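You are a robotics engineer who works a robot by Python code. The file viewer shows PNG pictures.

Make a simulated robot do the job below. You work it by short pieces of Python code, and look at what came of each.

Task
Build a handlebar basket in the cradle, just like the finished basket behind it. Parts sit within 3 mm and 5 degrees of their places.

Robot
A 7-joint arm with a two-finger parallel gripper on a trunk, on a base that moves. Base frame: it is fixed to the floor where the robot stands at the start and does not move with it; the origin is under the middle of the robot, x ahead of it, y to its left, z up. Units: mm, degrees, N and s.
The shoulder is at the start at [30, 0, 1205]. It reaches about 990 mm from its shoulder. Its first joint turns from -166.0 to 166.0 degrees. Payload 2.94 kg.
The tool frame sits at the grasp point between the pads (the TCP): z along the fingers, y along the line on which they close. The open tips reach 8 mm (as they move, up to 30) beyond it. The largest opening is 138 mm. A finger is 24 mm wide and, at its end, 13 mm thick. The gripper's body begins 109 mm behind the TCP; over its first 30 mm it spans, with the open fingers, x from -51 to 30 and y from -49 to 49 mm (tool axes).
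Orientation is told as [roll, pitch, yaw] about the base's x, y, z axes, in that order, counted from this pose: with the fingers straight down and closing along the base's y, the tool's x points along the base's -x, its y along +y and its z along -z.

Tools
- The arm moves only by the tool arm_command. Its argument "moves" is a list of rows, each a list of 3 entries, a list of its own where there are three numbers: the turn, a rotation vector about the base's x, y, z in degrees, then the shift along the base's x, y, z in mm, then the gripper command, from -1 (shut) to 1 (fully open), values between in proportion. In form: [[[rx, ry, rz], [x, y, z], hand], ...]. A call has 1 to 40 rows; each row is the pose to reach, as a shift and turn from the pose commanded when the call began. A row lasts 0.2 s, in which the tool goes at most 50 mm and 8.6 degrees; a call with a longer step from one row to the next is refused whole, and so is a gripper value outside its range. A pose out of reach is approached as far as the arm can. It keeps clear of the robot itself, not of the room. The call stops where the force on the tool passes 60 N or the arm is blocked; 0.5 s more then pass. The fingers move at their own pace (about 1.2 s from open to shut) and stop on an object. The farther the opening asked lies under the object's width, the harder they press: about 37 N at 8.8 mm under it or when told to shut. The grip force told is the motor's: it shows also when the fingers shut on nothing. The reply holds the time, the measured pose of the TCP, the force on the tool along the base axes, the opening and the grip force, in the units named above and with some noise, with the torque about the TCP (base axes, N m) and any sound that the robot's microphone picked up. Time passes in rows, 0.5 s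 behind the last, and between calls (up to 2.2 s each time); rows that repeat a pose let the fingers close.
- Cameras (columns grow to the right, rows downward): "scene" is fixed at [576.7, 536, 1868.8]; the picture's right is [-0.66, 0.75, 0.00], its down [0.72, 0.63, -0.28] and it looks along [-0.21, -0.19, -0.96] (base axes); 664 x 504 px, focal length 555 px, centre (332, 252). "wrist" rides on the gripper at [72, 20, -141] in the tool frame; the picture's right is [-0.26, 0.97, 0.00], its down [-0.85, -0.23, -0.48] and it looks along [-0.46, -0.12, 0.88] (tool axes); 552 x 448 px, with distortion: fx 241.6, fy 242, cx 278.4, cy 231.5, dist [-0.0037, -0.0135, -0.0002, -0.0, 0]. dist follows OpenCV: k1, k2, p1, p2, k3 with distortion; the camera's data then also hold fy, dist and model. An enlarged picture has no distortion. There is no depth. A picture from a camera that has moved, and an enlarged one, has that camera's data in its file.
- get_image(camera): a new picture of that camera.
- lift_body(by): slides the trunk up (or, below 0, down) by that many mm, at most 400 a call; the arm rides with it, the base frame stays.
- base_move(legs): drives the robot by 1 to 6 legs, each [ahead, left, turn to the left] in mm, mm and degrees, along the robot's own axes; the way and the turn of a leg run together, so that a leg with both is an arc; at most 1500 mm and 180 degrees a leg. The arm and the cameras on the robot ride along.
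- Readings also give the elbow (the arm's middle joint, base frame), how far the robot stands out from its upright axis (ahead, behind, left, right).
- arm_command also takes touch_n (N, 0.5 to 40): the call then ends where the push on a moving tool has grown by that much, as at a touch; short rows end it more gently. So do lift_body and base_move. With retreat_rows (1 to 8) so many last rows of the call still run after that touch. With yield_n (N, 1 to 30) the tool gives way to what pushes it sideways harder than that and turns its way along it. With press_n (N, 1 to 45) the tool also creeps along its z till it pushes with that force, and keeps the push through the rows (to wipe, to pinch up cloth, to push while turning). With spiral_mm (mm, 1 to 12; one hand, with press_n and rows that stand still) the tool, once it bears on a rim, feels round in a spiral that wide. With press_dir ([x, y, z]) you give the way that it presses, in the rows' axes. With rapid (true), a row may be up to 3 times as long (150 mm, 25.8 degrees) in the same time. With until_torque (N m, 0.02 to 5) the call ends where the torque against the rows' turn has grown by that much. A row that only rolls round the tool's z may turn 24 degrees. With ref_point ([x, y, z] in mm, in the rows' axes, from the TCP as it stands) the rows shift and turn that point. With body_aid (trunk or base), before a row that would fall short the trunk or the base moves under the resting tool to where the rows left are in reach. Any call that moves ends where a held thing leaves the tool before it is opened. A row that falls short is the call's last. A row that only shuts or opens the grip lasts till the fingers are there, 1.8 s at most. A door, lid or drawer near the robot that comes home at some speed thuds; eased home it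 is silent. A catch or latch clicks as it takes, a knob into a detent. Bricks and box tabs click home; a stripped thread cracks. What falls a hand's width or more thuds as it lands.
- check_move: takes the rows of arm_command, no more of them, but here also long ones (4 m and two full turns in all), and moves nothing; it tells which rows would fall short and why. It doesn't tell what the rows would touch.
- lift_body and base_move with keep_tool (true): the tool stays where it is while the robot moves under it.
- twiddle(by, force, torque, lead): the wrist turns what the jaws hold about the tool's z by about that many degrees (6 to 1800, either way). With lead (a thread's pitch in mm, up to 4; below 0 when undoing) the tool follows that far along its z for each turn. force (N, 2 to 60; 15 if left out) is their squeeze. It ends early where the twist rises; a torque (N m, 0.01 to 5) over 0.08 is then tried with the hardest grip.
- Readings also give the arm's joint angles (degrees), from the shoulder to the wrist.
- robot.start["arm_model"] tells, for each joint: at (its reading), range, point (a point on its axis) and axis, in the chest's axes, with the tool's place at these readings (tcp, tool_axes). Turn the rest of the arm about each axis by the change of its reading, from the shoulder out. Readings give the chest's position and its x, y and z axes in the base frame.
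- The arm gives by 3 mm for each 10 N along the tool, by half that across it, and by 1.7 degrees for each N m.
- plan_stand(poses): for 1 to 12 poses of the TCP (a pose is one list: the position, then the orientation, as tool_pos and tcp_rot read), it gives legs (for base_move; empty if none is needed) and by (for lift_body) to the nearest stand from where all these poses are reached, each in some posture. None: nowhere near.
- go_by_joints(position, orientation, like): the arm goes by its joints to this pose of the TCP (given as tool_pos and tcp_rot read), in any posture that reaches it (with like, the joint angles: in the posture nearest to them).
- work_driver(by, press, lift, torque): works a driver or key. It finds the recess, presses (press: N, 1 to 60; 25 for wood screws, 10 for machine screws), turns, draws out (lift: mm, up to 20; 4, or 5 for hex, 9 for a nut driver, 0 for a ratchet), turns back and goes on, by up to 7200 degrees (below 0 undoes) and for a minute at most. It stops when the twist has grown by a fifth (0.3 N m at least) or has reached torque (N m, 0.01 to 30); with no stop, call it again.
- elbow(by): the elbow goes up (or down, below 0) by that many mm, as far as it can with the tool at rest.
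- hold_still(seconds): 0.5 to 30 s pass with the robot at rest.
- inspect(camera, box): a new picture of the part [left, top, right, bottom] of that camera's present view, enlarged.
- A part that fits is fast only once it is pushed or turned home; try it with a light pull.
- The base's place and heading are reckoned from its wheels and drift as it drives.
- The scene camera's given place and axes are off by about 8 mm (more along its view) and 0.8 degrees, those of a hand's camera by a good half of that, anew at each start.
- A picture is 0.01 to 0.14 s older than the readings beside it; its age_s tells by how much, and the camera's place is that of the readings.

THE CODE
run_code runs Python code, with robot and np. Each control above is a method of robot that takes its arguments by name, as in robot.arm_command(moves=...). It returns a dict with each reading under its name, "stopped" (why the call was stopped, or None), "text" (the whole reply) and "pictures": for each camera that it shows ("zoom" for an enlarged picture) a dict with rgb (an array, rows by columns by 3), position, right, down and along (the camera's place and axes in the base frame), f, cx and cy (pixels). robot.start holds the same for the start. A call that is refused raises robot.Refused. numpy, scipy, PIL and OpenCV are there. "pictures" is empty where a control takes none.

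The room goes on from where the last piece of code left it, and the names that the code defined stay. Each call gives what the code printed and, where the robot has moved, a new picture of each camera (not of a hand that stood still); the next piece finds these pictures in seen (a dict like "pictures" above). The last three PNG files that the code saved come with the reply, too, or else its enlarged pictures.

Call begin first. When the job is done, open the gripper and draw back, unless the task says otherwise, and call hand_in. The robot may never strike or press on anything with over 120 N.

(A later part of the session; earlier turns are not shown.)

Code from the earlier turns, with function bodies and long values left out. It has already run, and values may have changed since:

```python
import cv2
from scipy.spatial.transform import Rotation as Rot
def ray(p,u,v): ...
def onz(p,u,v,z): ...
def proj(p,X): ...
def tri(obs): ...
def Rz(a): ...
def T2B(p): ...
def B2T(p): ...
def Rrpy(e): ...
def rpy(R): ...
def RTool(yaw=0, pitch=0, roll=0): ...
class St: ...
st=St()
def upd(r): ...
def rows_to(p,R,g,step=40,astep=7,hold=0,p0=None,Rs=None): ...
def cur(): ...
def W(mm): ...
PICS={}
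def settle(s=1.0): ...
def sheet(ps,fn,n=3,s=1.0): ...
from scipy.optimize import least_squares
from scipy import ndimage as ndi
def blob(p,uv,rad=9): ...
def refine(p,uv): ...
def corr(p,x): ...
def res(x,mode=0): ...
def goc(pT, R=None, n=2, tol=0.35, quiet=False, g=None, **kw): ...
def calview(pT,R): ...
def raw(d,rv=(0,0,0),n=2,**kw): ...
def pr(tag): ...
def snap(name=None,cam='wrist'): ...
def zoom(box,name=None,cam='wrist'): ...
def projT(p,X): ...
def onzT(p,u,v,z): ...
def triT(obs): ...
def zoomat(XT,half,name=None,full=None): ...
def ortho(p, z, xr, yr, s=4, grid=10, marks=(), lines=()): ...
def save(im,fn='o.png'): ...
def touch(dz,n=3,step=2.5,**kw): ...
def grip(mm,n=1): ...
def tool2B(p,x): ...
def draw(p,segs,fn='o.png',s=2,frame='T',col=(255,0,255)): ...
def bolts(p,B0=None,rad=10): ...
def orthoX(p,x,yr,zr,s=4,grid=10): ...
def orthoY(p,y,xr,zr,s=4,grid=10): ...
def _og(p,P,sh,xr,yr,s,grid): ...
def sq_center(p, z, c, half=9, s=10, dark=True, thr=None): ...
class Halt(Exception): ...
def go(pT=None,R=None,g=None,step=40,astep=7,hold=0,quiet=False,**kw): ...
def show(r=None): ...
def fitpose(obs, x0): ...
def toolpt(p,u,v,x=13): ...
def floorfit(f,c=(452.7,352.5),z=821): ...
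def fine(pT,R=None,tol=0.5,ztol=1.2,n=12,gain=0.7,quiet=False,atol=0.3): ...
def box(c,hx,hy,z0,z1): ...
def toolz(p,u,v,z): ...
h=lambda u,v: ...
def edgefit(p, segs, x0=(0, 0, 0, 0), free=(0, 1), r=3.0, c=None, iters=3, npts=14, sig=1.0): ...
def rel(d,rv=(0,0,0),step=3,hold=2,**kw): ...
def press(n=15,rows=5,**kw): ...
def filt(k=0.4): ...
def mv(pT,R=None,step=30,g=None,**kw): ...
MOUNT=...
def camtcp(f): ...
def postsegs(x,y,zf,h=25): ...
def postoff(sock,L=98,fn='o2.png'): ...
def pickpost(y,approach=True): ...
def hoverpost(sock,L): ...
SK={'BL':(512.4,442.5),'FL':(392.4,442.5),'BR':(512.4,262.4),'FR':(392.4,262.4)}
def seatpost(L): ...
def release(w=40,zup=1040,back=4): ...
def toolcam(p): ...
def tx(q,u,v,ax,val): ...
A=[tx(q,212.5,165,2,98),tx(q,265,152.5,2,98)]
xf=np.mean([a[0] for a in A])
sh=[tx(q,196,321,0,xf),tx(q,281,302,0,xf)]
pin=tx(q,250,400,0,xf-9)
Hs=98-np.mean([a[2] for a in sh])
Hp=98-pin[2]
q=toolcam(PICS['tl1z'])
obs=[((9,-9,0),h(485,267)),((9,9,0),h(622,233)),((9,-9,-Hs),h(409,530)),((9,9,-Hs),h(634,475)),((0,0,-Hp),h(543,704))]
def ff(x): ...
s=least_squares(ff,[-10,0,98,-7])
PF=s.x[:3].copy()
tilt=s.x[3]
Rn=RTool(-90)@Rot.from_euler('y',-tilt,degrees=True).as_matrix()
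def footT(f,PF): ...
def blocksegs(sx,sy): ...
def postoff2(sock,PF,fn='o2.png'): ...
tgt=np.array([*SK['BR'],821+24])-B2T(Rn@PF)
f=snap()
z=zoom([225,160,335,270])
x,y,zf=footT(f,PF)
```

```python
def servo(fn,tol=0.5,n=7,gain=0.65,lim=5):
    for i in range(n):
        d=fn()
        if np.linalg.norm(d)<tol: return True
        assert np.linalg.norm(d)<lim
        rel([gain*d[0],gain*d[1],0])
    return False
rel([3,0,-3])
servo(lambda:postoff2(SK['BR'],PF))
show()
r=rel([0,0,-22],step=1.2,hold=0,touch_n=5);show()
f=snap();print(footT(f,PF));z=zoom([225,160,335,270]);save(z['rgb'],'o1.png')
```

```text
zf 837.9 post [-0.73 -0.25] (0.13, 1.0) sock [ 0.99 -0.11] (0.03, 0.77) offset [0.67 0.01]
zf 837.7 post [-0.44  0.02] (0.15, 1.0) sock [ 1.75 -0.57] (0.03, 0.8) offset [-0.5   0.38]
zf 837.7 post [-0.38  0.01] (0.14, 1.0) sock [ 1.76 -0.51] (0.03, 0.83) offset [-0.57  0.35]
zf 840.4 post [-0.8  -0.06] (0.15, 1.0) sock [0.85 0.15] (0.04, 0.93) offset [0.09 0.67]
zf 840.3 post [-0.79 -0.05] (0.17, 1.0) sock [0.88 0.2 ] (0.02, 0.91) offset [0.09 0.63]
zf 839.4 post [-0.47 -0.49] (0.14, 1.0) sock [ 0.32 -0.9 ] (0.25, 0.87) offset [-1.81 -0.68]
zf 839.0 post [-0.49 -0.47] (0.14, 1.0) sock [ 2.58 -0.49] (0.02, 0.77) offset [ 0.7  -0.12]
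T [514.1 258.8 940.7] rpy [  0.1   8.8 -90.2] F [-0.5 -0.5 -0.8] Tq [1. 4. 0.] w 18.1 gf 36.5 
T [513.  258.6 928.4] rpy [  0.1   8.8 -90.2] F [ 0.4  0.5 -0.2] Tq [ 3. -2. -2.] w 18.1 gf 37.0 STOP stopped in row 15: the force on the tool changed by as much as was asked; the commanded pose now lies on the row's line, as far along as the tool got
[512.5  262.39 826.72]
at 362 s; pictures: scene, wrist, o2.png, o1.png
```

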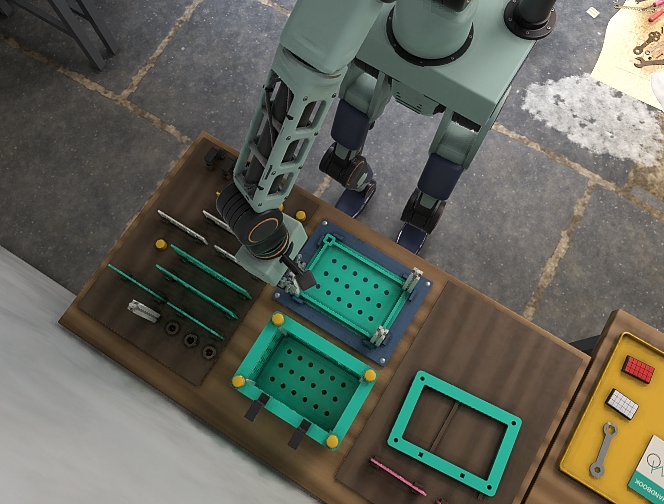

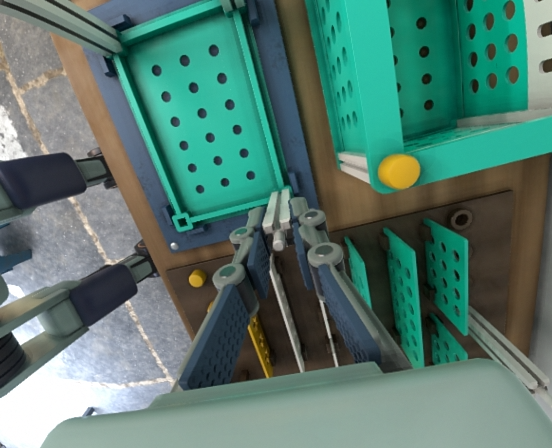

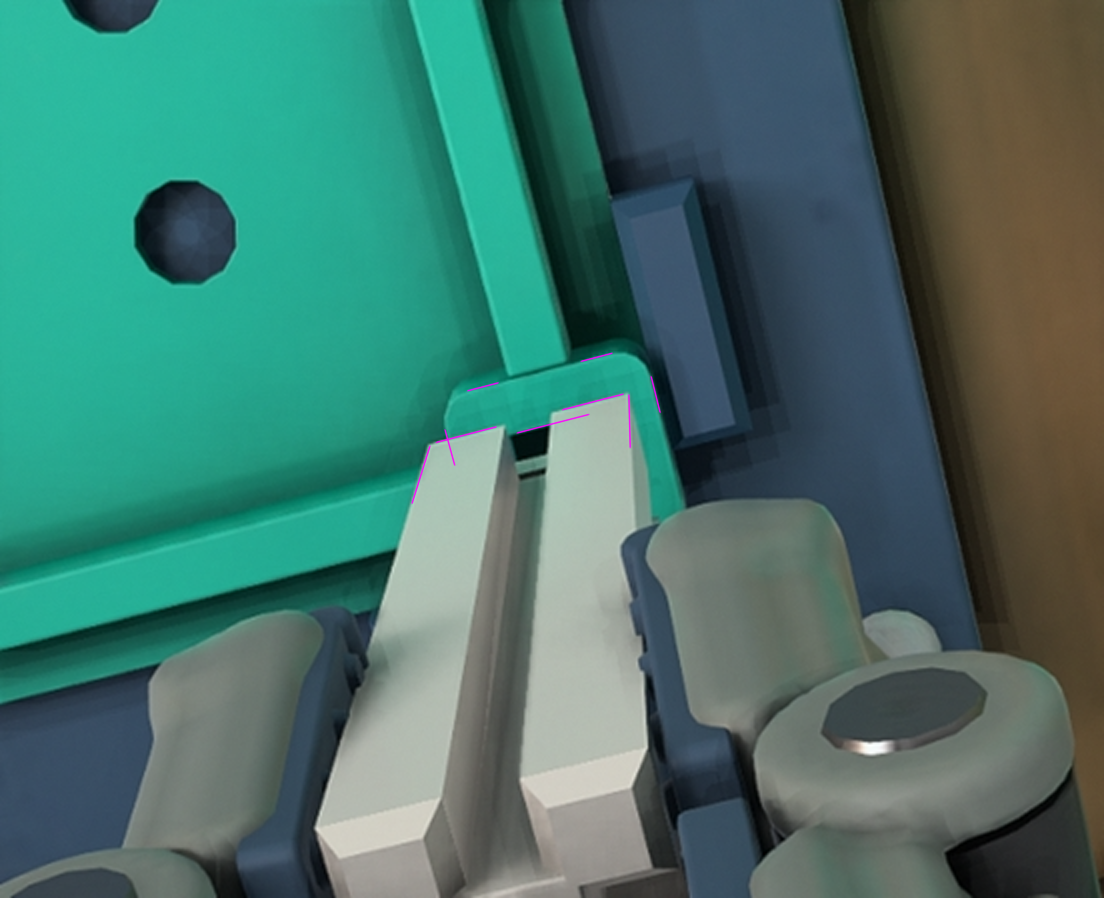

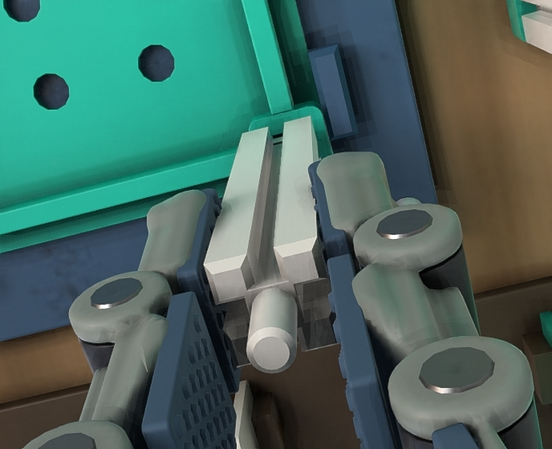

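```python
PF2=np.array([-11.2,0.3,96.8])
print(footT(f,PF2))
d=postoff2(SK['BR'],PF2)
z=zoom([262,172,302,204]);save(cv2.resize(z['rgb'],None,fx=2,fy=2,interpolation=cv2.INTER_CUBIC),'o1.png')
z=zoom([272,280,312,318],cam='scene');save(z['rgb'],'o3.png')
```

```text
[512.31 262.89 830.26]
zf 830.3 post [0.67 0.04] (0.04, 1.0) sock [-0.87 -2.02] (0.02, 0.73) offset [-1.44 -2.55]
at 362 s; pictures: o2.png, o1.png, o3.png
```

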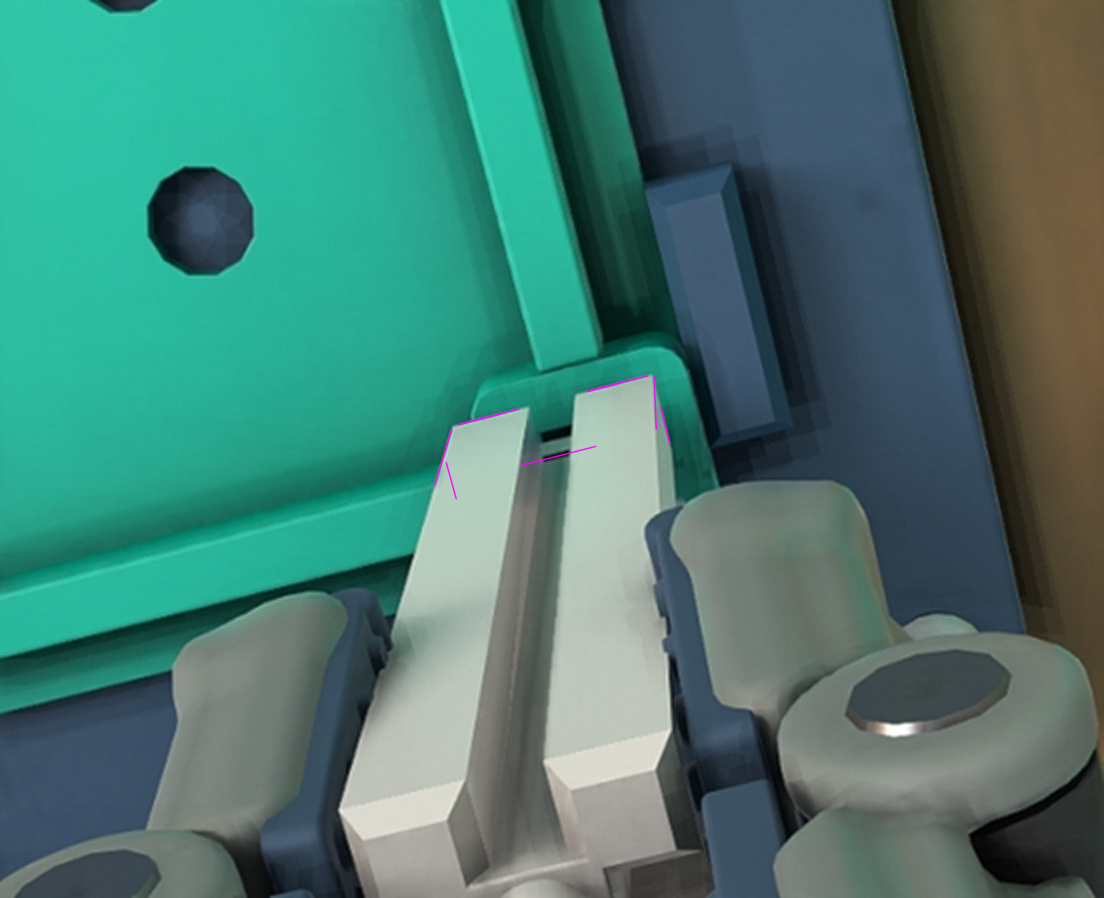

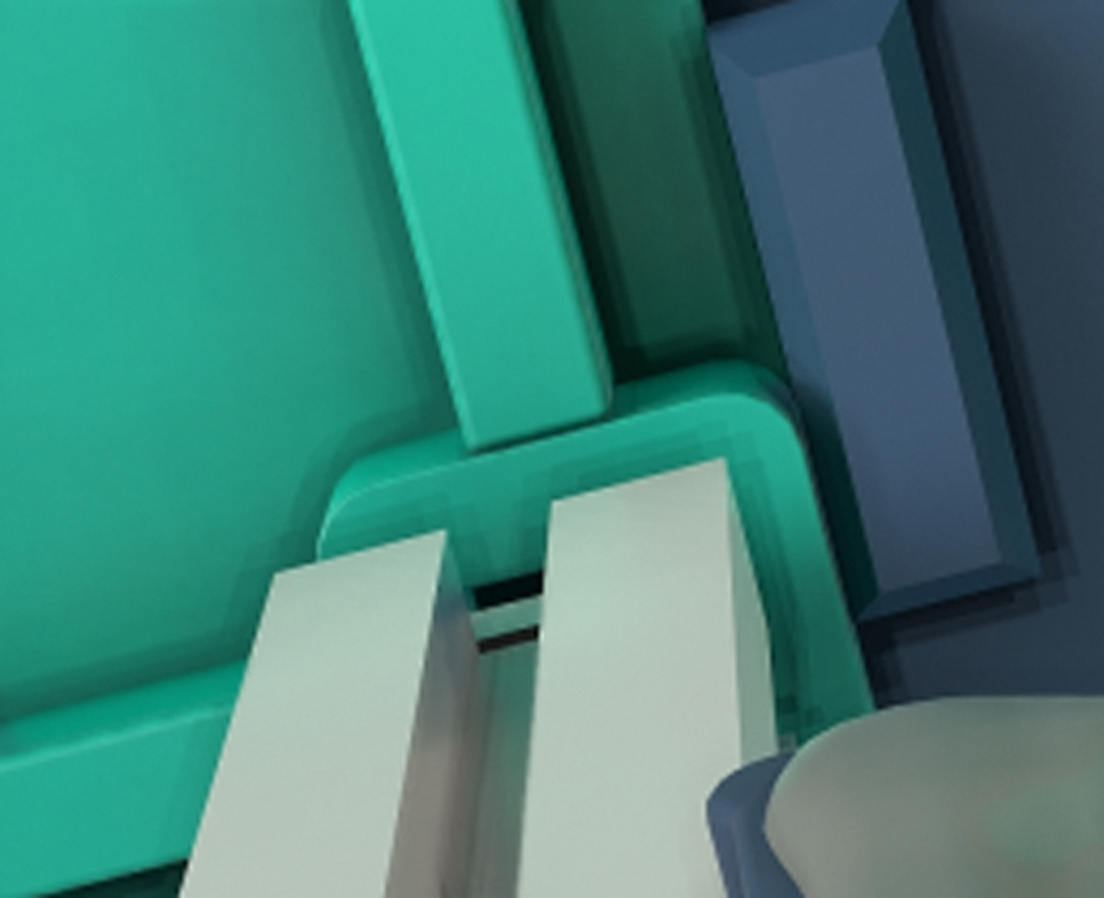

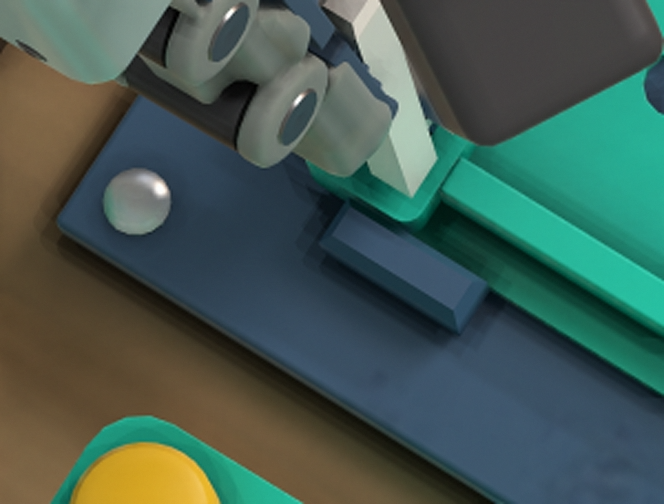

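```python
f=snap();x,y,zf=footT(f,PF2);z=zoomat([x,y+3,(zf+821)/2],46,None,f)
for n,uv,zz in [('blk top',(498,383),821),('blk top',(648,349),821),('blk L',(472,410),821),('blk R',(688,385),821),('ribL',(538,371),821),('ribR',(603,354),821),('sock edge',(557,429),821),('peg',(557,438),822.5),('footL',(453,426),831),('footR',(653,375),831)]:
    print(n,onzT(z,*h(*uv),zz))
print(st.r['tcp_rot'])
```

```text
blk top [507.98 273.06 821.  ]
blk top [521.72 272.63 821.  ]
blk L [505.08 271.3  821.  ]
blk R [524.41 268.62 821.  ]
ribL [511.72 273.2  821.  ]
ribR [517.73 273.21 821.  ]
sock edge [512.05 267.72 821.  ]
peg [511.95 267.21 822.5 ]
footL [504.1  272.02 831.  ]
footR [521.94 271.96 831.  ]
[0.1, 8.8, -80.3]
at 362 s; pictures: 546_zoom.png
```

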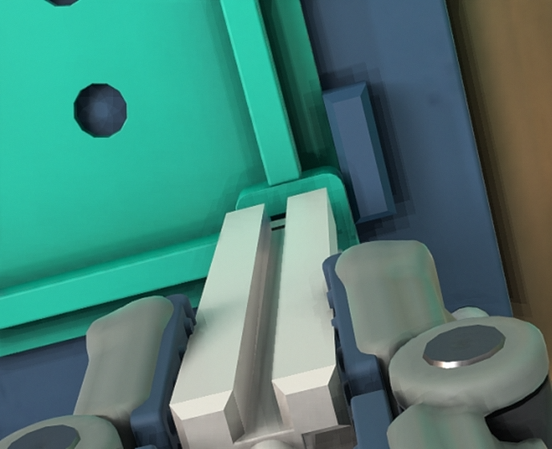

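```python
def blocksegs(sx,sy):
    sg=-1 if sx>450 else 1
    return [[(sx-3,sy+12,820.7),(sx-3,sy+34,820.7)],[(sx+3,sy+12,820.7),(sx+3,sy+34,820.7)],[(sx+sg*16,sy+3,820.7),(sx+sg*40,sy+3,820.7)],[(sx+sg*16,sy-3,820.7),(sx+sg*40,sy-3,820.7)]]
d=postoff2(SK['BR'],PF2)
rel([d[0],d[1]*.5,0.5]);d=postoff2(SK['BR'],PF2)
if np.linalg.norm(d)>0.8: rel([d[0]*.7,d[1]*.7,0]);d=postoff2(SK['BR'],PF2)
r=rel([0,0,-14],step=1.2,hold=0,touch_n=5);show()
f=snap();print(footT(f,PF2))
```

```text
zf 830.3 post [0.67 0.04] (0.02, 1.0) sock [2.54 0.4 ] (0.51, 0.96) offset [ 1.97 -0.13]
zf 829.9 post [-0.26 -0.43] (0.09, 1.0) sock [ 2.08 -0.91] (0.5, 1.0) offset [-0.43 -0.37]
T [513.5 259.9 920.4] rpy [  0.4   8.7 -90.1] F [-0.5 -0.8  0.9] Tq [-0. -8. -1.] w 18.1 gf 37.1 STOP stopped in row 10: the force on the tool changed by as much as was asked; the commanded pose now lies on the row's line, as far along as the tool got
    ['heard: snap']
[514.48 261.37 821.85]
at 365 s; pictures: scene, wrist, o2.png
```

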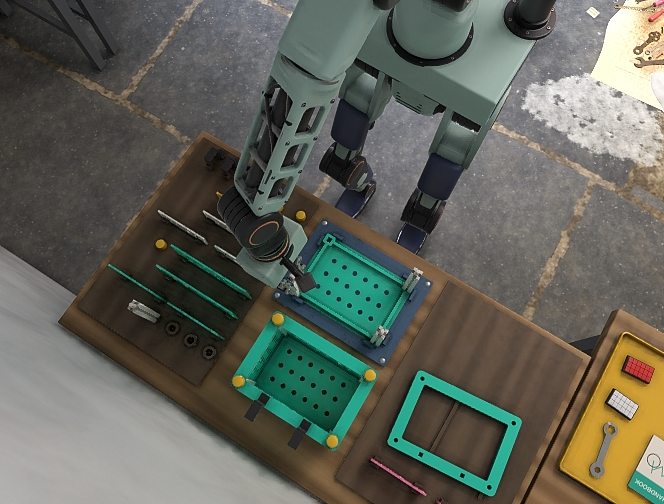

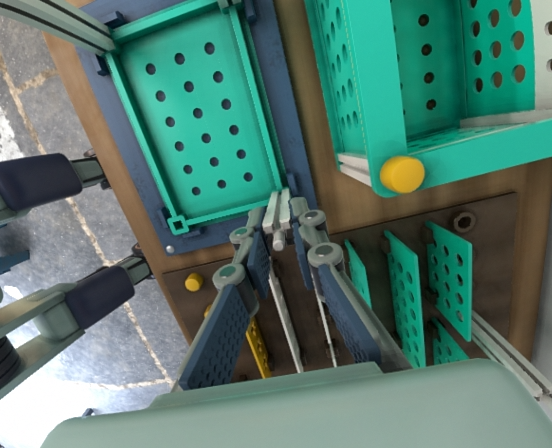

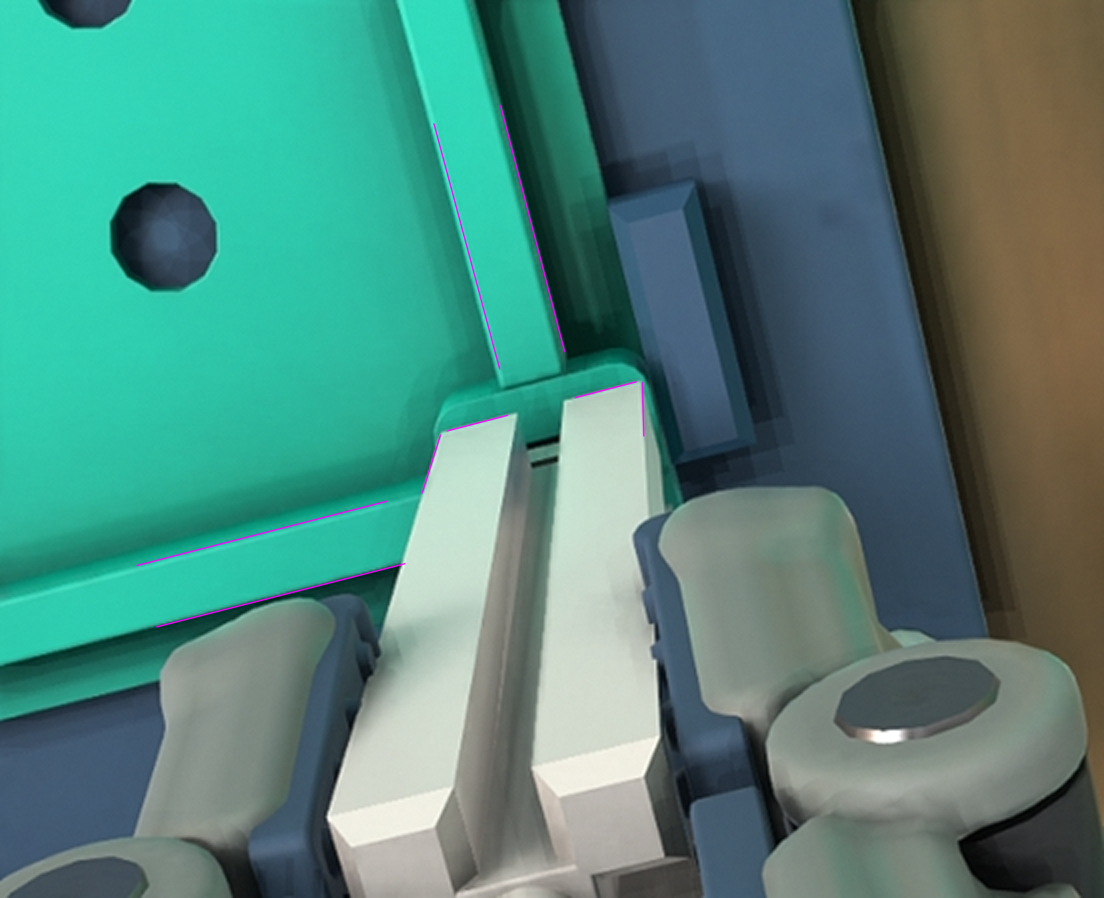

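```python
press(12,press_dir=[0,0,-1])
release()
mv([512,200,1040],RTool(-90))
L=pickpost(57.5);print(L)
hoverpost(SK['FR'],L)
PFs=np.array([0,0.5,L])
for k in range(4):
    r=rel([0,0,-(B2T(st.p)[2]-821-L+5)],step=1.3,hold=0,touch_n=4);show()
    if 'snap' in r['text'] or B2T(st.p)[2]<821+L+5: break
    d=postoff2(SK['FR'],PFs);assert np.linalg.norm(d)<4
    rel([0,0,1.5]);rel([d[0],d[1],0]);postoff2(SK['FR'],PFs)
print(B2T(st.p)[2]-821-L)
```

```text
T [513.6 259.8 920.3] rpy [  0.3   8.7 -90.1] F [-1.3  1.3 12.1] Tq [-3.  7. -1.] w 18.1 gf 37.1 
T [ 515.3  260.3 1038.1] rpy [  0.4   8.7 -90.1] F [-1.  -0.6  0.3] Tq [-1.  1.  4.] w 40.3 gf 0.1 
post off [-0.26 -2.36] (0.17, 1.0)
post off [-1.03 -1.35] (0.13, 1.0)
post off [ 0.11 -0.63] (0.17, 1.0)
T [701.2  59.8 910.6] rpy [  0.2   0.2 -90.1] F [ 0.2 -0.1 -0.4] Tq [ 3. -1. -1.] w 18.0 gf 37.1 
T [700.6  57.6 934.9] rpy [  0.2   0.2 -90.1] F [ 0.7  1.4 -0.4] Tq [-1.  2.  4.] w 18.0 gf 36.8 
95.524472426883
post [1.7  1.67] (0.03, 1.0) sock [ 1.5  -0.64] (0.21, 0.91) offset [ 1.09 -1.42]
post [1.11 1.69] (0.03, 1.0) sock [0.35 0.93] (0.25, 0.96) offset [-0.69 -0.47]
post [1.1 1.6] (0.04, 1.0) sock [0.33 1.19] (0.3, 0.96) offset [-0.54 -0.35]
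post [1.12 1.61] (0.02, 1.0) sock [0.31 1.2 ] (0.27, 0.96) offset [-0.57 -0.35]
post [1.11 1.6 ] (0.02, 1.0) sock [0.32 1.19] (0.26, 0.96) offset [-0.56 -0.35]
T [392.2 261.  942.9] rpy [  0.2   0.2 -90.1] F [ 0.4 -0.1 -0.2] Tq [-2.  0.  4.] w 18.0 gf 36.4 
T [392.8 261.6 933.2] rpy [  0.2   0.2 -90.1] F [-0.8  0.5  0.3] Tq [-3. -2. -1.] w 18.0 gf 37.2 STOP stopped in row 9: the force on the tool changed by as much as was asked; the commanded pose now lies on the row's line, as far along as the tool got
zf 835.8 post [0.9  0.97] (0.24, 1.0) sock [1.92 0.53] (0.51, 1.0) offset [0.92 0.41]
zf 838.3 post [1.33 1.06] (0.23, 1.0) sock [ 2.52 -0.35] (0.44, 1.0) offset [ 0.25 -1.31]
T [394.2 264.3 924.8] rpy [  0.1   0.3 -90.1] F [-1.1  2.7  0.6] Tq [5. 7. 0.] w 18.0 gf 36.7 STOP stopped in row 10: the force on the tool changed by as much as was asked; the commanded pose now lies on the row's line, as far along as the tool got
    ['heard: snap']
8.27552757311696
at 402 s; pictures: scene, wrist, o1.png, o2.png
```

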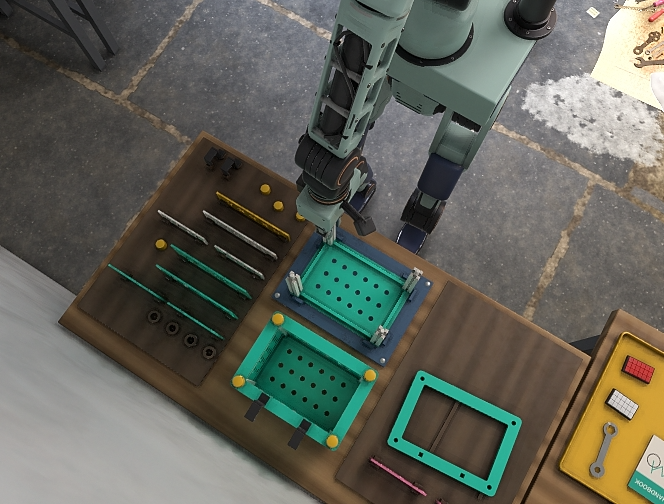

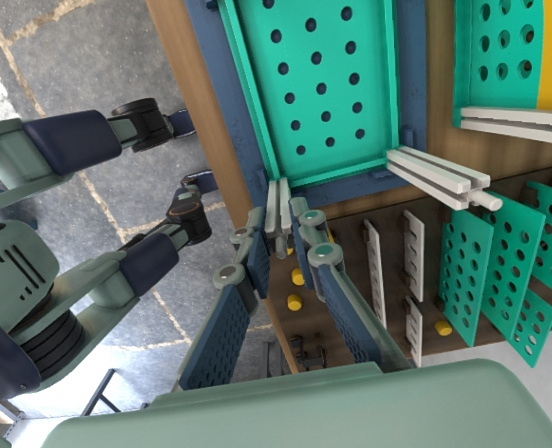

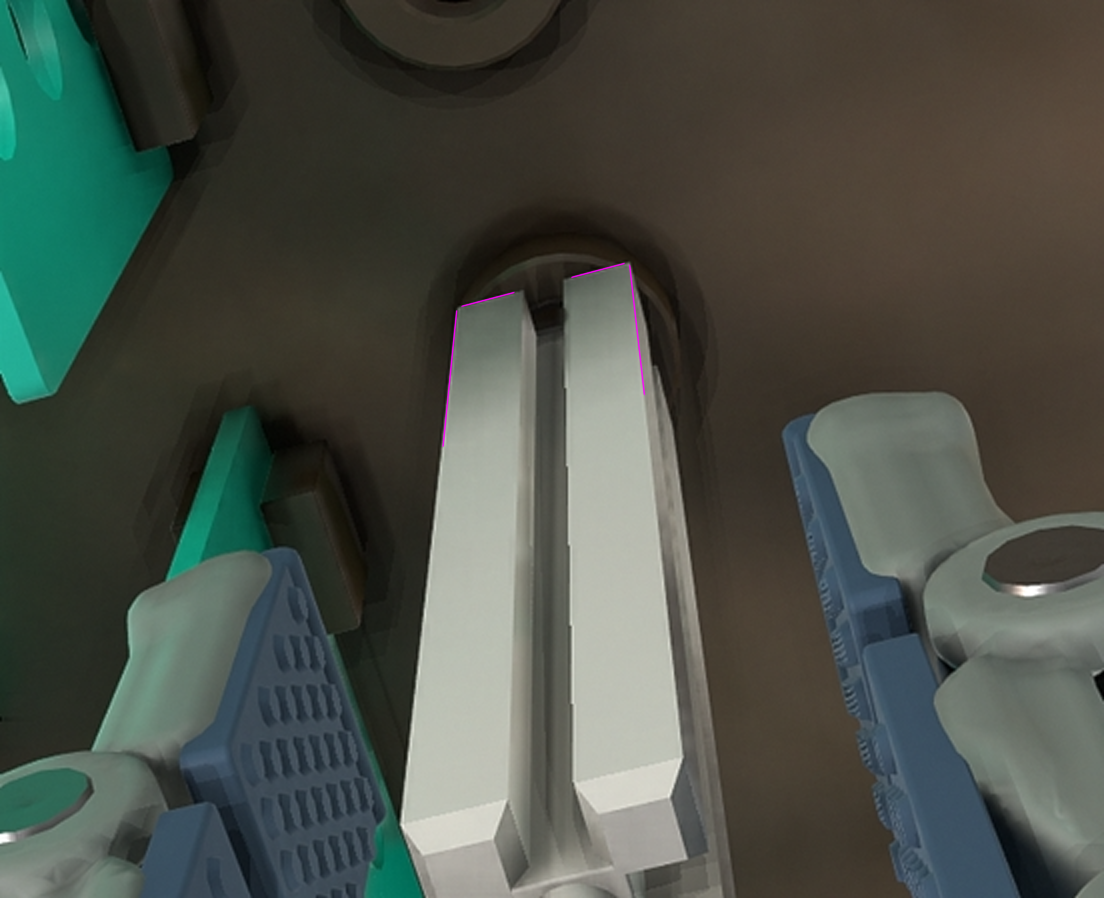

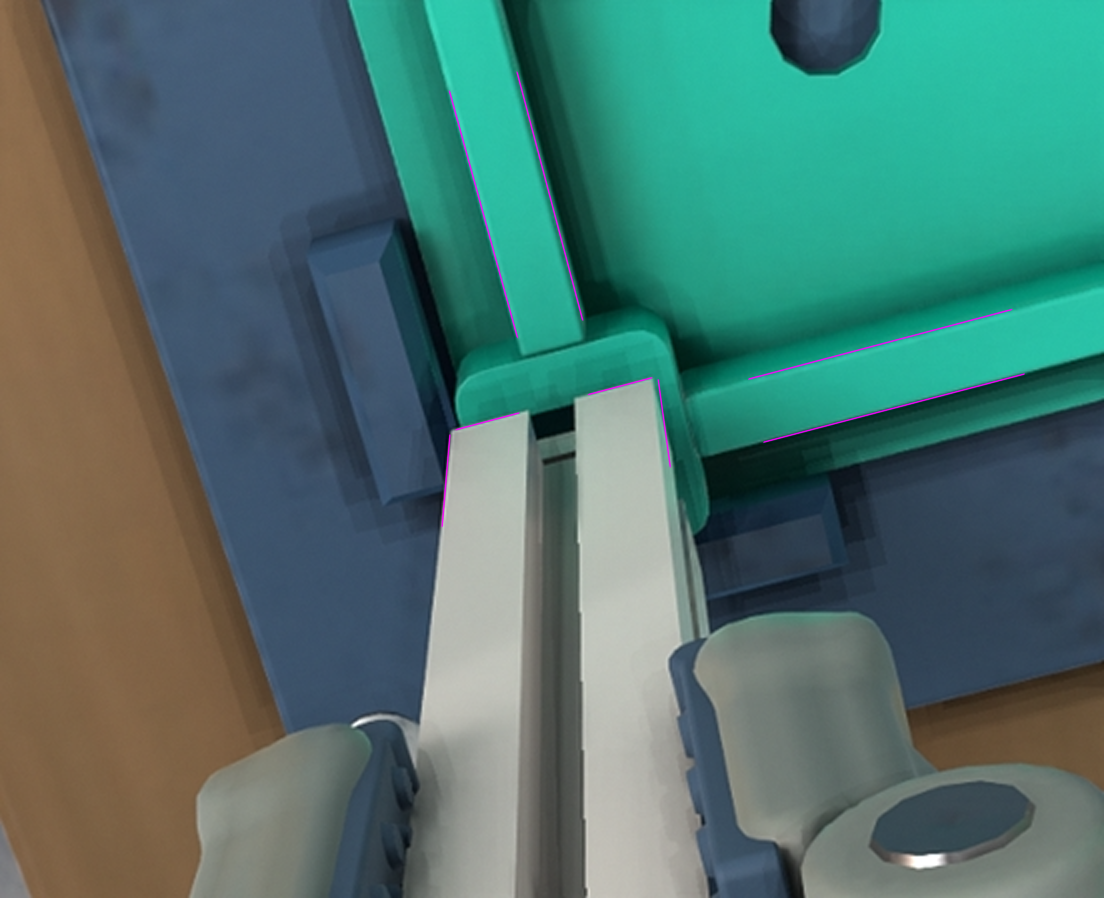

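```python
f=snap();z=zoom([225,160,335,270]);save(z['rgb'],'o3.png')
press(15)
release()
mv([452,330,1040],RTool(-45));mv([400,352,1000],RTool(0,-15));settle(.5)
f=snap('pp0');z=zoomat([452,352,880],160,'pp0z',f)
FC=np.array([453.3,352.5,821])
S=[]
for a in(-60,60):
    for b in(-90,90): c=FC[:2]+(a,b);S+=box(c,9,9,821,928)+[[(c[0],c[1],947)]]
draw(z,S,'o1.png')
```

```text
T [394.2 264.3 924.7] rpy [  0.1   0.3 -90.1] F [-1.9  3.  15.2] Tq [-5. 11.  3.] w 18.0 gf 36.7 
T [ 393.2  263.7 1037.6] rpy [  0.1   0.2 -90.1] F [ 0.3  0.2 -0.7] Tq [2. 1. 1.] w 40.1 gf 0.1
at 412 s; pictures: scene, wrist, o3.png, o1.png
```

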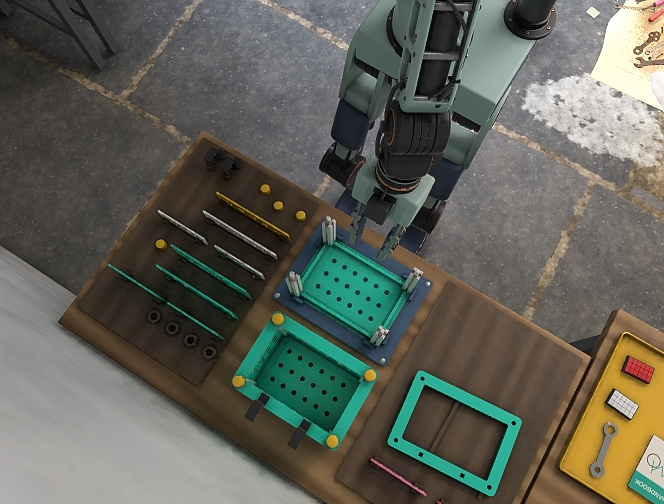

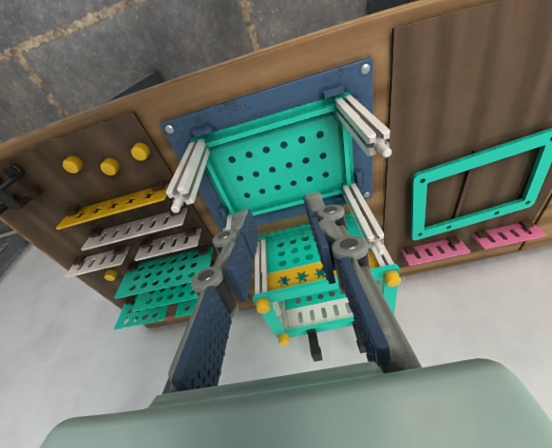

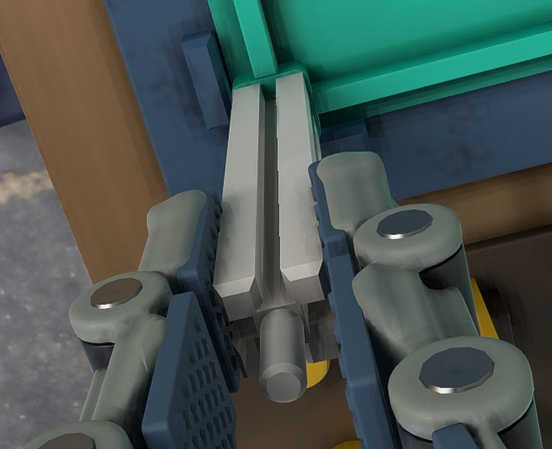

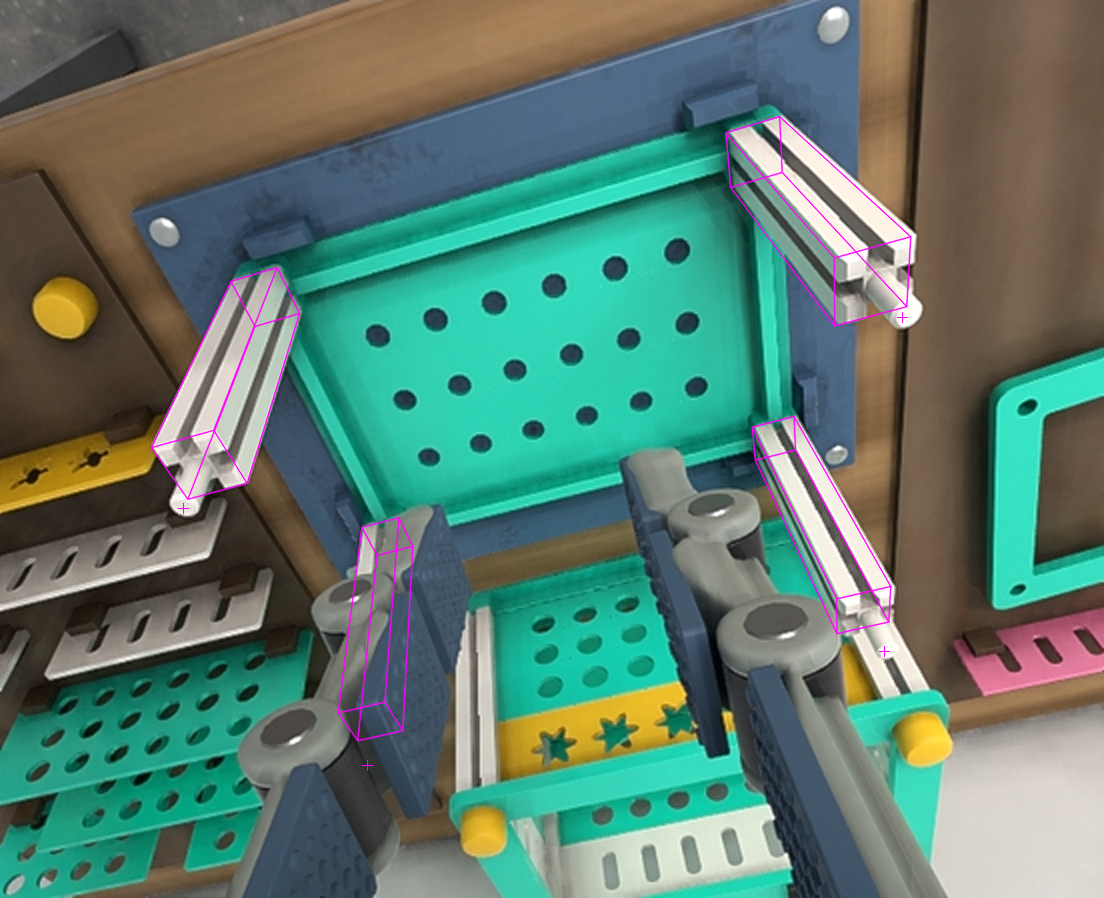

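```python
mv([420,300,1040],RTool(0),g=1)
mv([500,100,1000]);settle(.5)
f=snap('pa0');z0=zoomat([545,105,850],150,'pa0z',f)
mv([690,100,1000]);settle(.5)
f=snap('pa1');z1=zoomat([585,105,850],170,'pa1z',f)
save(cv2.resize(z0['rgb'],None,fx=2,fy=2,interpolation=cv2.INTER_CUBIC),'o1.png')
save(cv2.resize(z1['rgb'],None,fx=2,fy=2,interpolation=cv2.INTER_CUBIC),'o2.png')
```

```text
at 418 s; pictures: scene, wrist, o1.png, o2.png
```

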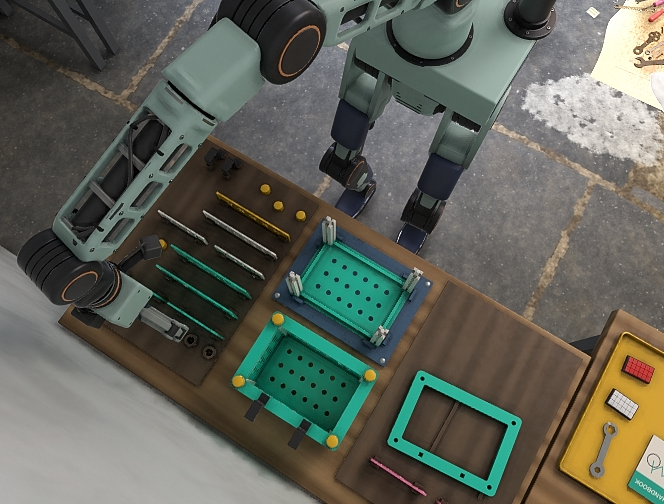

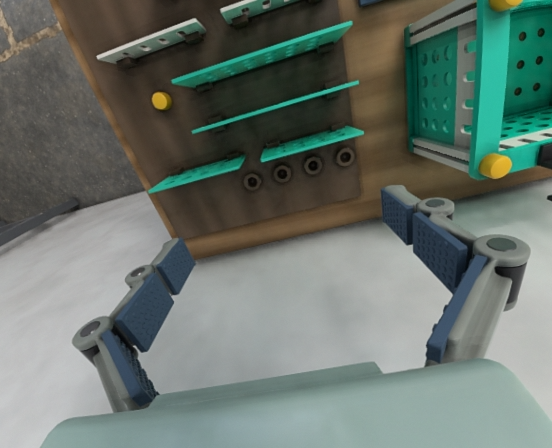

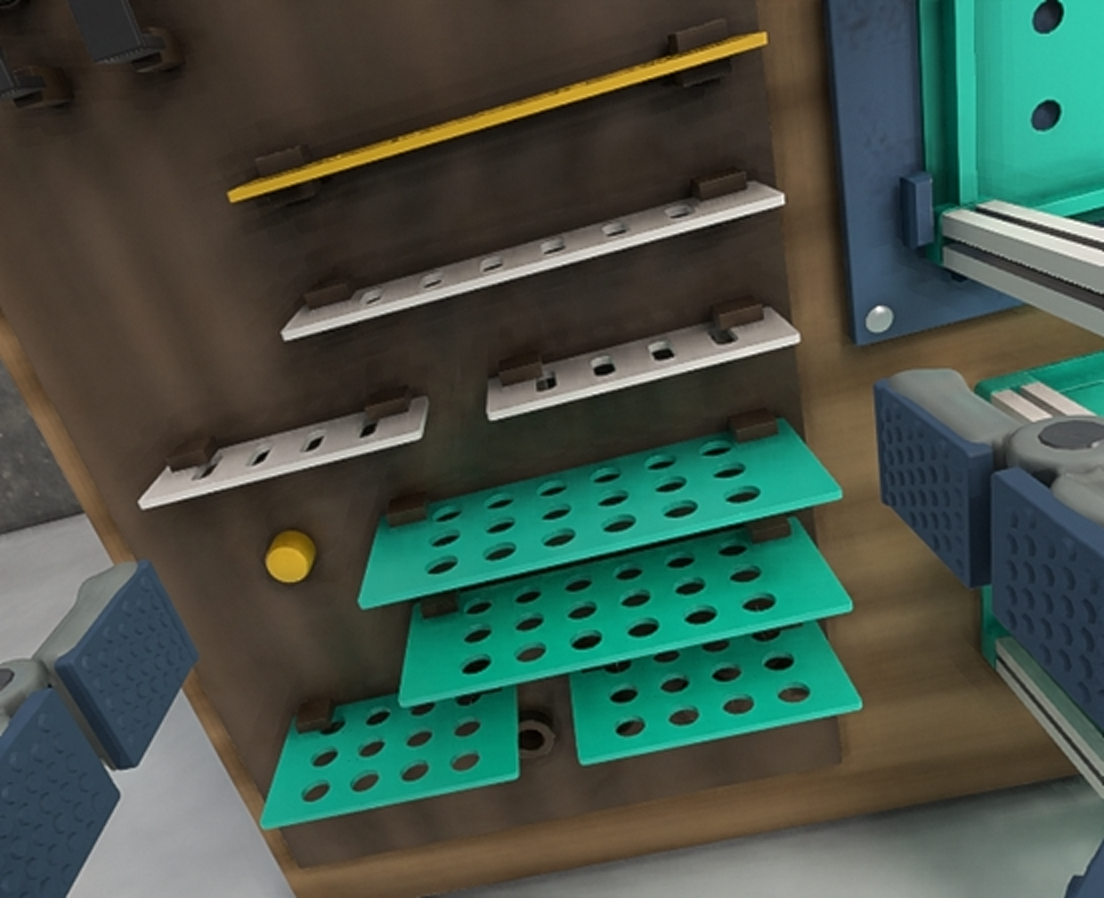

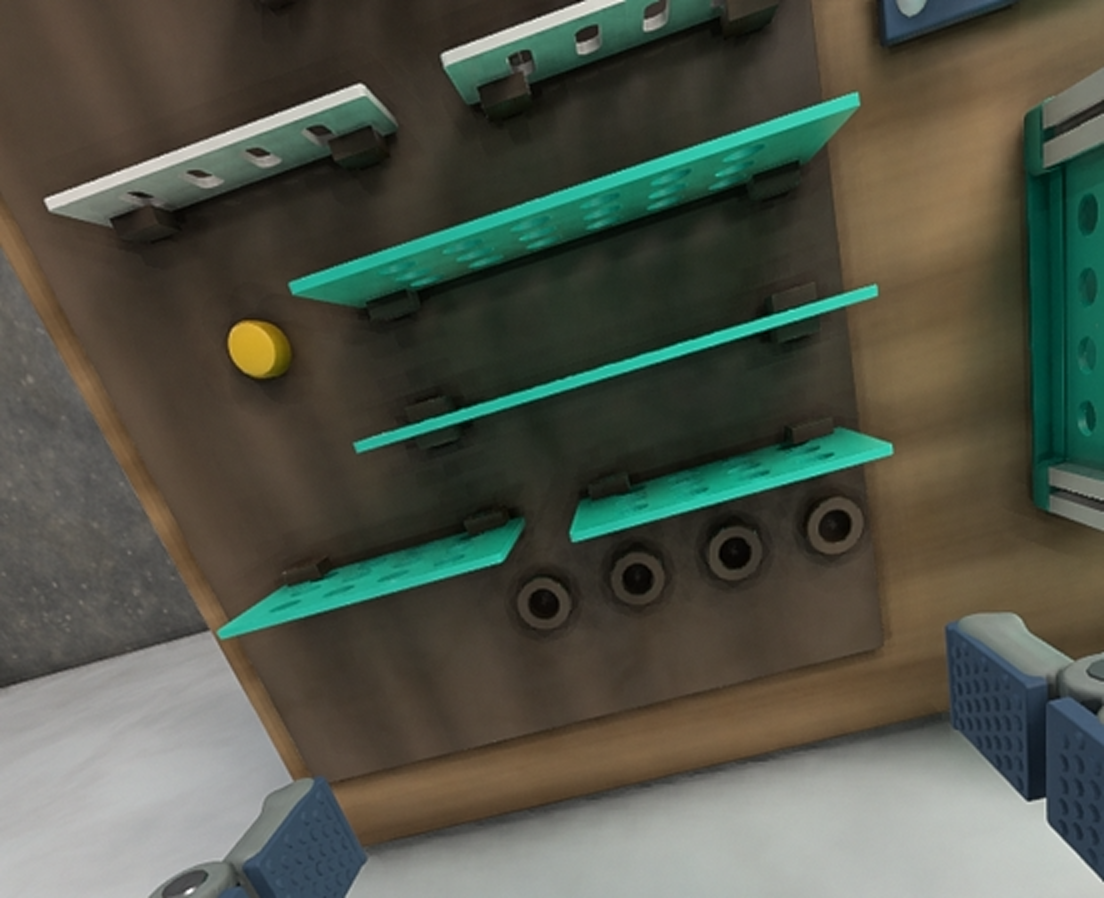

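```python
a,b=PICS['pa0z'],PICS['pa1z']
E={'TL1':[((362,604),(291,289)),((841,494),(859,99))],
'TL2':[((402,703),(356,447)),((852,606),(877,290))],
'TS1':[((580,761),(572,537)),((861,706),(892,449))],
'TS2':[((263,825),(220,634)),((519,776),(503,558))],
'WS2':[((140,504),(47,203)),((423,434),(361,90))],
'WS1':[((490,414),(443,60))]}
for k,v in E.items():
    P=[triT([(a,*h(*u)),(b,*h(*w))]) for u,w in v];print(k,P, np.linalg.norm(P[0][0]-P[-1][0]))
for k,uv in dict(Y0=(230,197),Y1=(766,38),WL0=(283,335),WL1=(783,199),WS1b=(799,337)).items(): print(k,onzT(a,*h(*uv),843))
print('cap4',triT([(a,*h(287,563)),(b,*h(252,349))]))
```

```text
TL1 [(array([573.48,  25.94, 874.87]), [0.5, 0.5]), (array([573.23, 195.94, 875.91]), [0.7, 0.7])] 170.00943097536538
TL2 [(array([619.16,  26.48, 876.15]), [0.3, 0.3]), (array([619.05, 195.95, 876.43]), [0.7, 0.7])] 169.4725853398763
TS1 [(array([664.87,  86.18, 876.79]), [0.2, 0.2]), (array([664.64, 195.48, 878.06]), [0.6, 0.6])] 109.30855575326493
TS2 [(array([665.11, -48.98, 876.13]), [0.1, 0.1]), (array([665.36,  61.  , 877.71]), [0.1, 0.1])] 109.99856991388403
WS2 [(array([527.01, -50.34, 843.47]), [0.1, 0.1]), (array([527.55,  60.23, 844.58]), [1.2, 1.2])] 110.57659086190249
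WS1 [(array([526.98,  86.03, 842.99]), [0.7, 0.7])] 0.0
Y0 [434.66  25.76 843.  ]
Y1 [434.67 196.96 843.  ]
WL0 [480.78  25.54 843.  ]
WL1 [481.14 196.82 843.  ]
WS1b [527.6  197.15 843.  ]
cap4 (array([578.27, -17.46, 817.21]), [0.1, 0.1])
at 418 s; pictures: none, as the robot has not moved
```

```python
RACK=dict(Y=(434.7,111.2,843.5,170),WL=(481,111.2,843.5,170),WS1=(527.3,141.3,843.5,110),WS2=(527.3,5,843.5,110),TL1=(573.4,111,875.5,170),TL2=(619.1,111.2,875.5,170),TS1=(664.8,140.9,875.5,110),TS2=(665.2,6,875.5,110))
grip(24)
x,y,zt,Ln=RACK['TL2']
mv([x,y,1000],RTool(-90));mv([x,y,zt+45],step=20);show()
f=snap('tp0');z=zoomat([x,y+62,zt],55,'tp0z',f)
save(ortho(z,zt,(x-15,x+15),(y+25,y+100),14,grid=5),'o1.png')
save(z['rgb'],'o2.png')
```

```text
T [617.3 112.6 917.2] rpy [  0.3   0.1 -89.9] F [0.8 0.2 0.4] Tq [-1. -3.  2.] w 24.0 gf 0.2
at 424 s; pictures: scene, wrist, o1.png, o2.png
```

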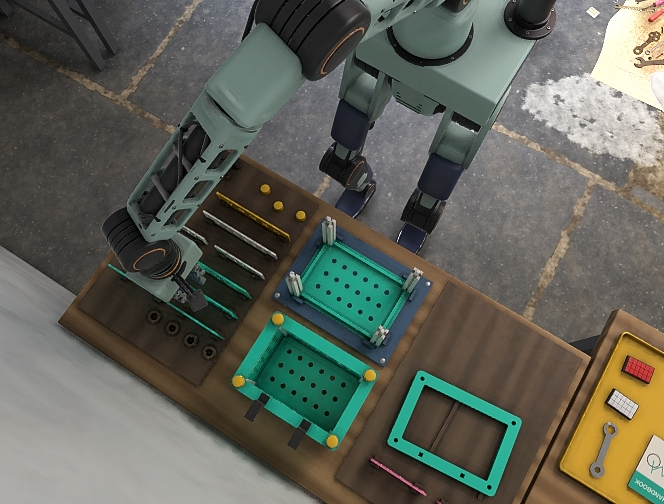

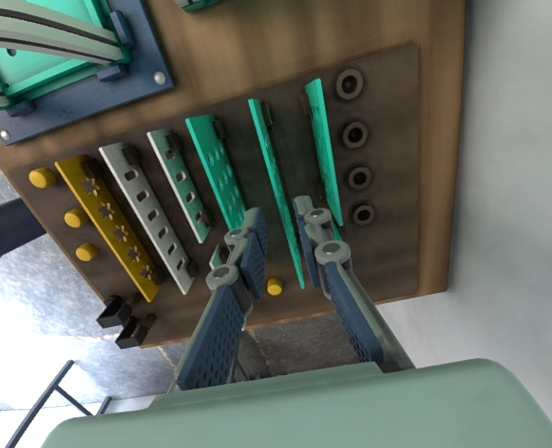

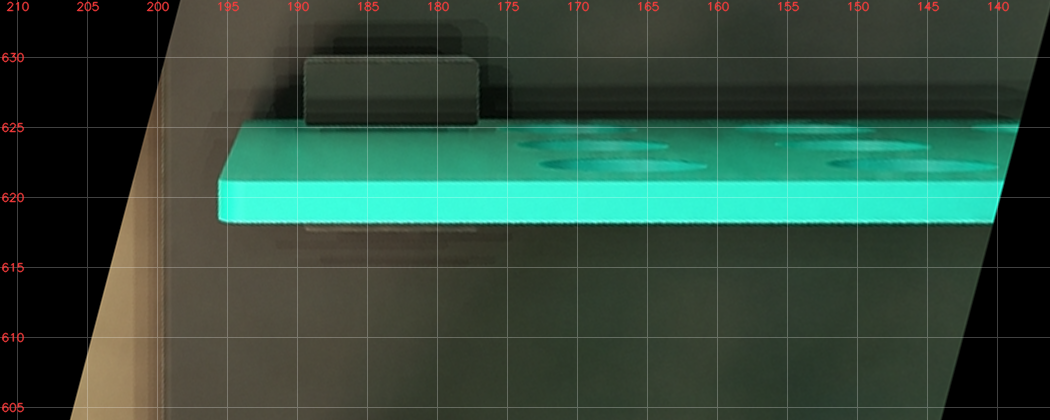

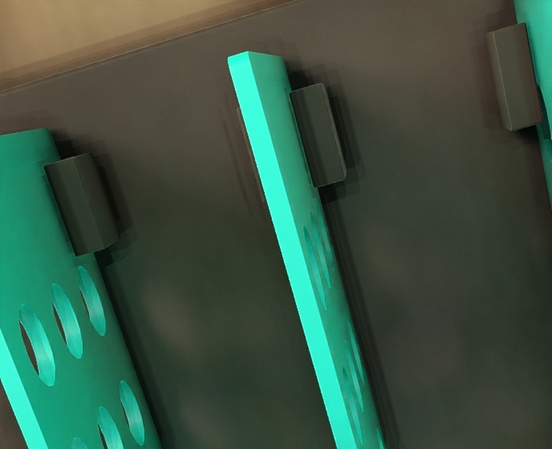

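```python
def axes(R=None):
    R=st.R if R is None else R
    ex=B2T(R[:,0]);ex[2]=0;ex/=np.linalg.norm(ex);ey=B2T(R[:,1]);ey[2]=0;ey/=np.linalg.norm(ey);return ex,ey
EZ=np.array([0,0,1.])
def topsegs(c,ex,ey,Ln):
    return [[c+ex*28+s*1.5*ey,c+ex*(Ln/2-4)+s*1.5*ey] for s in(-1,1)]+[[c+ex*Ln/2-ey*1.0-EZ*1.5,c+ex*Ln/2+ey*1.0-EZ*1.5]]
def multifit(z,S,ex,ey,dxs=(0,),dys=(-2,0,2),r=1.5,**kw):
    best=None
    for a in dxs:
        for b in dys:
            d=ex*a+ey*b
            x,o,e=edgefit(z,S,x0=(d[0],d[1],0,0),r=r,**kw)
            sc=score(z,o)
            if best is None or sc>best[0]: best=(sc,x,o,e)
    return best[1:]
def score(p,segs):
    im=ndi.gaussian_filter(p['rgb'].astype(np.float32),(1,1,0));tot=[]
    for a,b in segs:
        uv=projT(p,np.linspace(a,b,12));d=uv[-1]-uv[0];d/=np.linalg.norm(d);n=np.array([-d[1],d[0]])
        g=lambda Q:cv2.remap(im,Q[None,:,0].astype(np.float32),Q[None,:,1].astype(np.float32),cv2.INTER_LINEAR)[0]
        tot.append(np.mean(np.sqrt(np.linalg.norm(g(uv+n*1.2)-g(uv-n*1.2),axis=1))))
    return float(np.sum(tot))
def rackoff(name,fn='o1.png'):
    x,y,zt,Ln=RACK[name];f=snap();t=camtcp(f);ex,ey=axes()
    c=np.array([t[0],t[1],zt]);z=zoomat(c+ex*(Ln/4+14),75 if Ln>150 else 60,None,f)
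    a,oa,ea=multifit(z,topsegs(c,ex,ey,Ln),ex,ey,dxs=(-3,0,3),dys=(-3,-1.5,0,1.5,3))
    a2,oa,ea=edgefit(z,topsegs(c,ex,ey,Ln),x0=a,free=(0,1,3),r=1,c=c+ex*50)
    draw(z,oa,fn);print('panel off',a[:2],'yaw %.2f'%a2[3],ea,'z %.1f'%t[2]);st.zs=[t[2],B2T(st.p)[2]]
    return a[:2]
def pickpanel(name,depth=3,approach=True):
    x,y,zt,Ln=RACK[name]
    if approach:
        grip(24);mv([x,y,1010],RTool(-90));mv([x,y,zt+45],step=20)
    d=rackoff(name);assert np.linalg.norm(d)<6
    r=rel([d[0],d[1],0]);r=rel([0,0,zt+depth-np.mean(st.zs+[cur()[2]])],step=4,touch_n=4)
    if r['stopped']: show();raise Halt('touch')
    zs=[]
    for i in range(6):
        d=rackoff(name);zs+=st.zs
        if abs(d[0])<0.6 and abs(d[1])<1.5: break
        assert np.linalg.norm(d)<5
        rel([.7*d[0],.7*d[1],0])
    grip(0,1);show();assert 1.5<st.r['width']<4.5
    r=rel([0,0,18],step=3,hold=0,touch_n=8);show();assert not r['stopped']
    return np.mean(zs)-zt
D=pickpanel('TL2',approach=False);print(D)
f=snap('tp1');z=zoom([190,10,330,124],'tp1z');save(cv2.resize(z['rgb'],None,fx=2,fy=2,interpolation=cv2.INTER_CUBIC),'o2.png')
```

```text
numpy/_core/fromnumeric.py:3860: RuntimeWarning: Mean of empty slice.
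  return _methods._mean(a, axis=axis, dtype=dtype,
numpy/_core/_methods.py:144: RuntimeWarning: invalid value encountered in scalar divide
  ret = ret.dtype.type(ret / rcount)
panel off [ 1.13 -1.62] yaw -0.05 (0.02, 1.0) z 918.0
panel off [-0.96  0.73] yaw 0.08 (0.03, 1.0) z 878.6
panel off [-0.47  0.18] yaw 0.00 (0.11, 1.0) z 879.7
T [618.9 110.6 879.4] rpy [  0.3   0.1 -90. ] F [-0.9  0.8 -0.5] Tq [-2.  0. -2.] w 2.9 gf 33.9 
T [619.4 110.6 898.6] rpy [  0.4   0.  -90. ] F [-0.5 -0.5 -0.4] Tq [ 4. -2. -3.] w 2.9 gf 33.7 
3.409036104384427
at 430 s; pictures: scene, wrist, o1.png, o2.png
```

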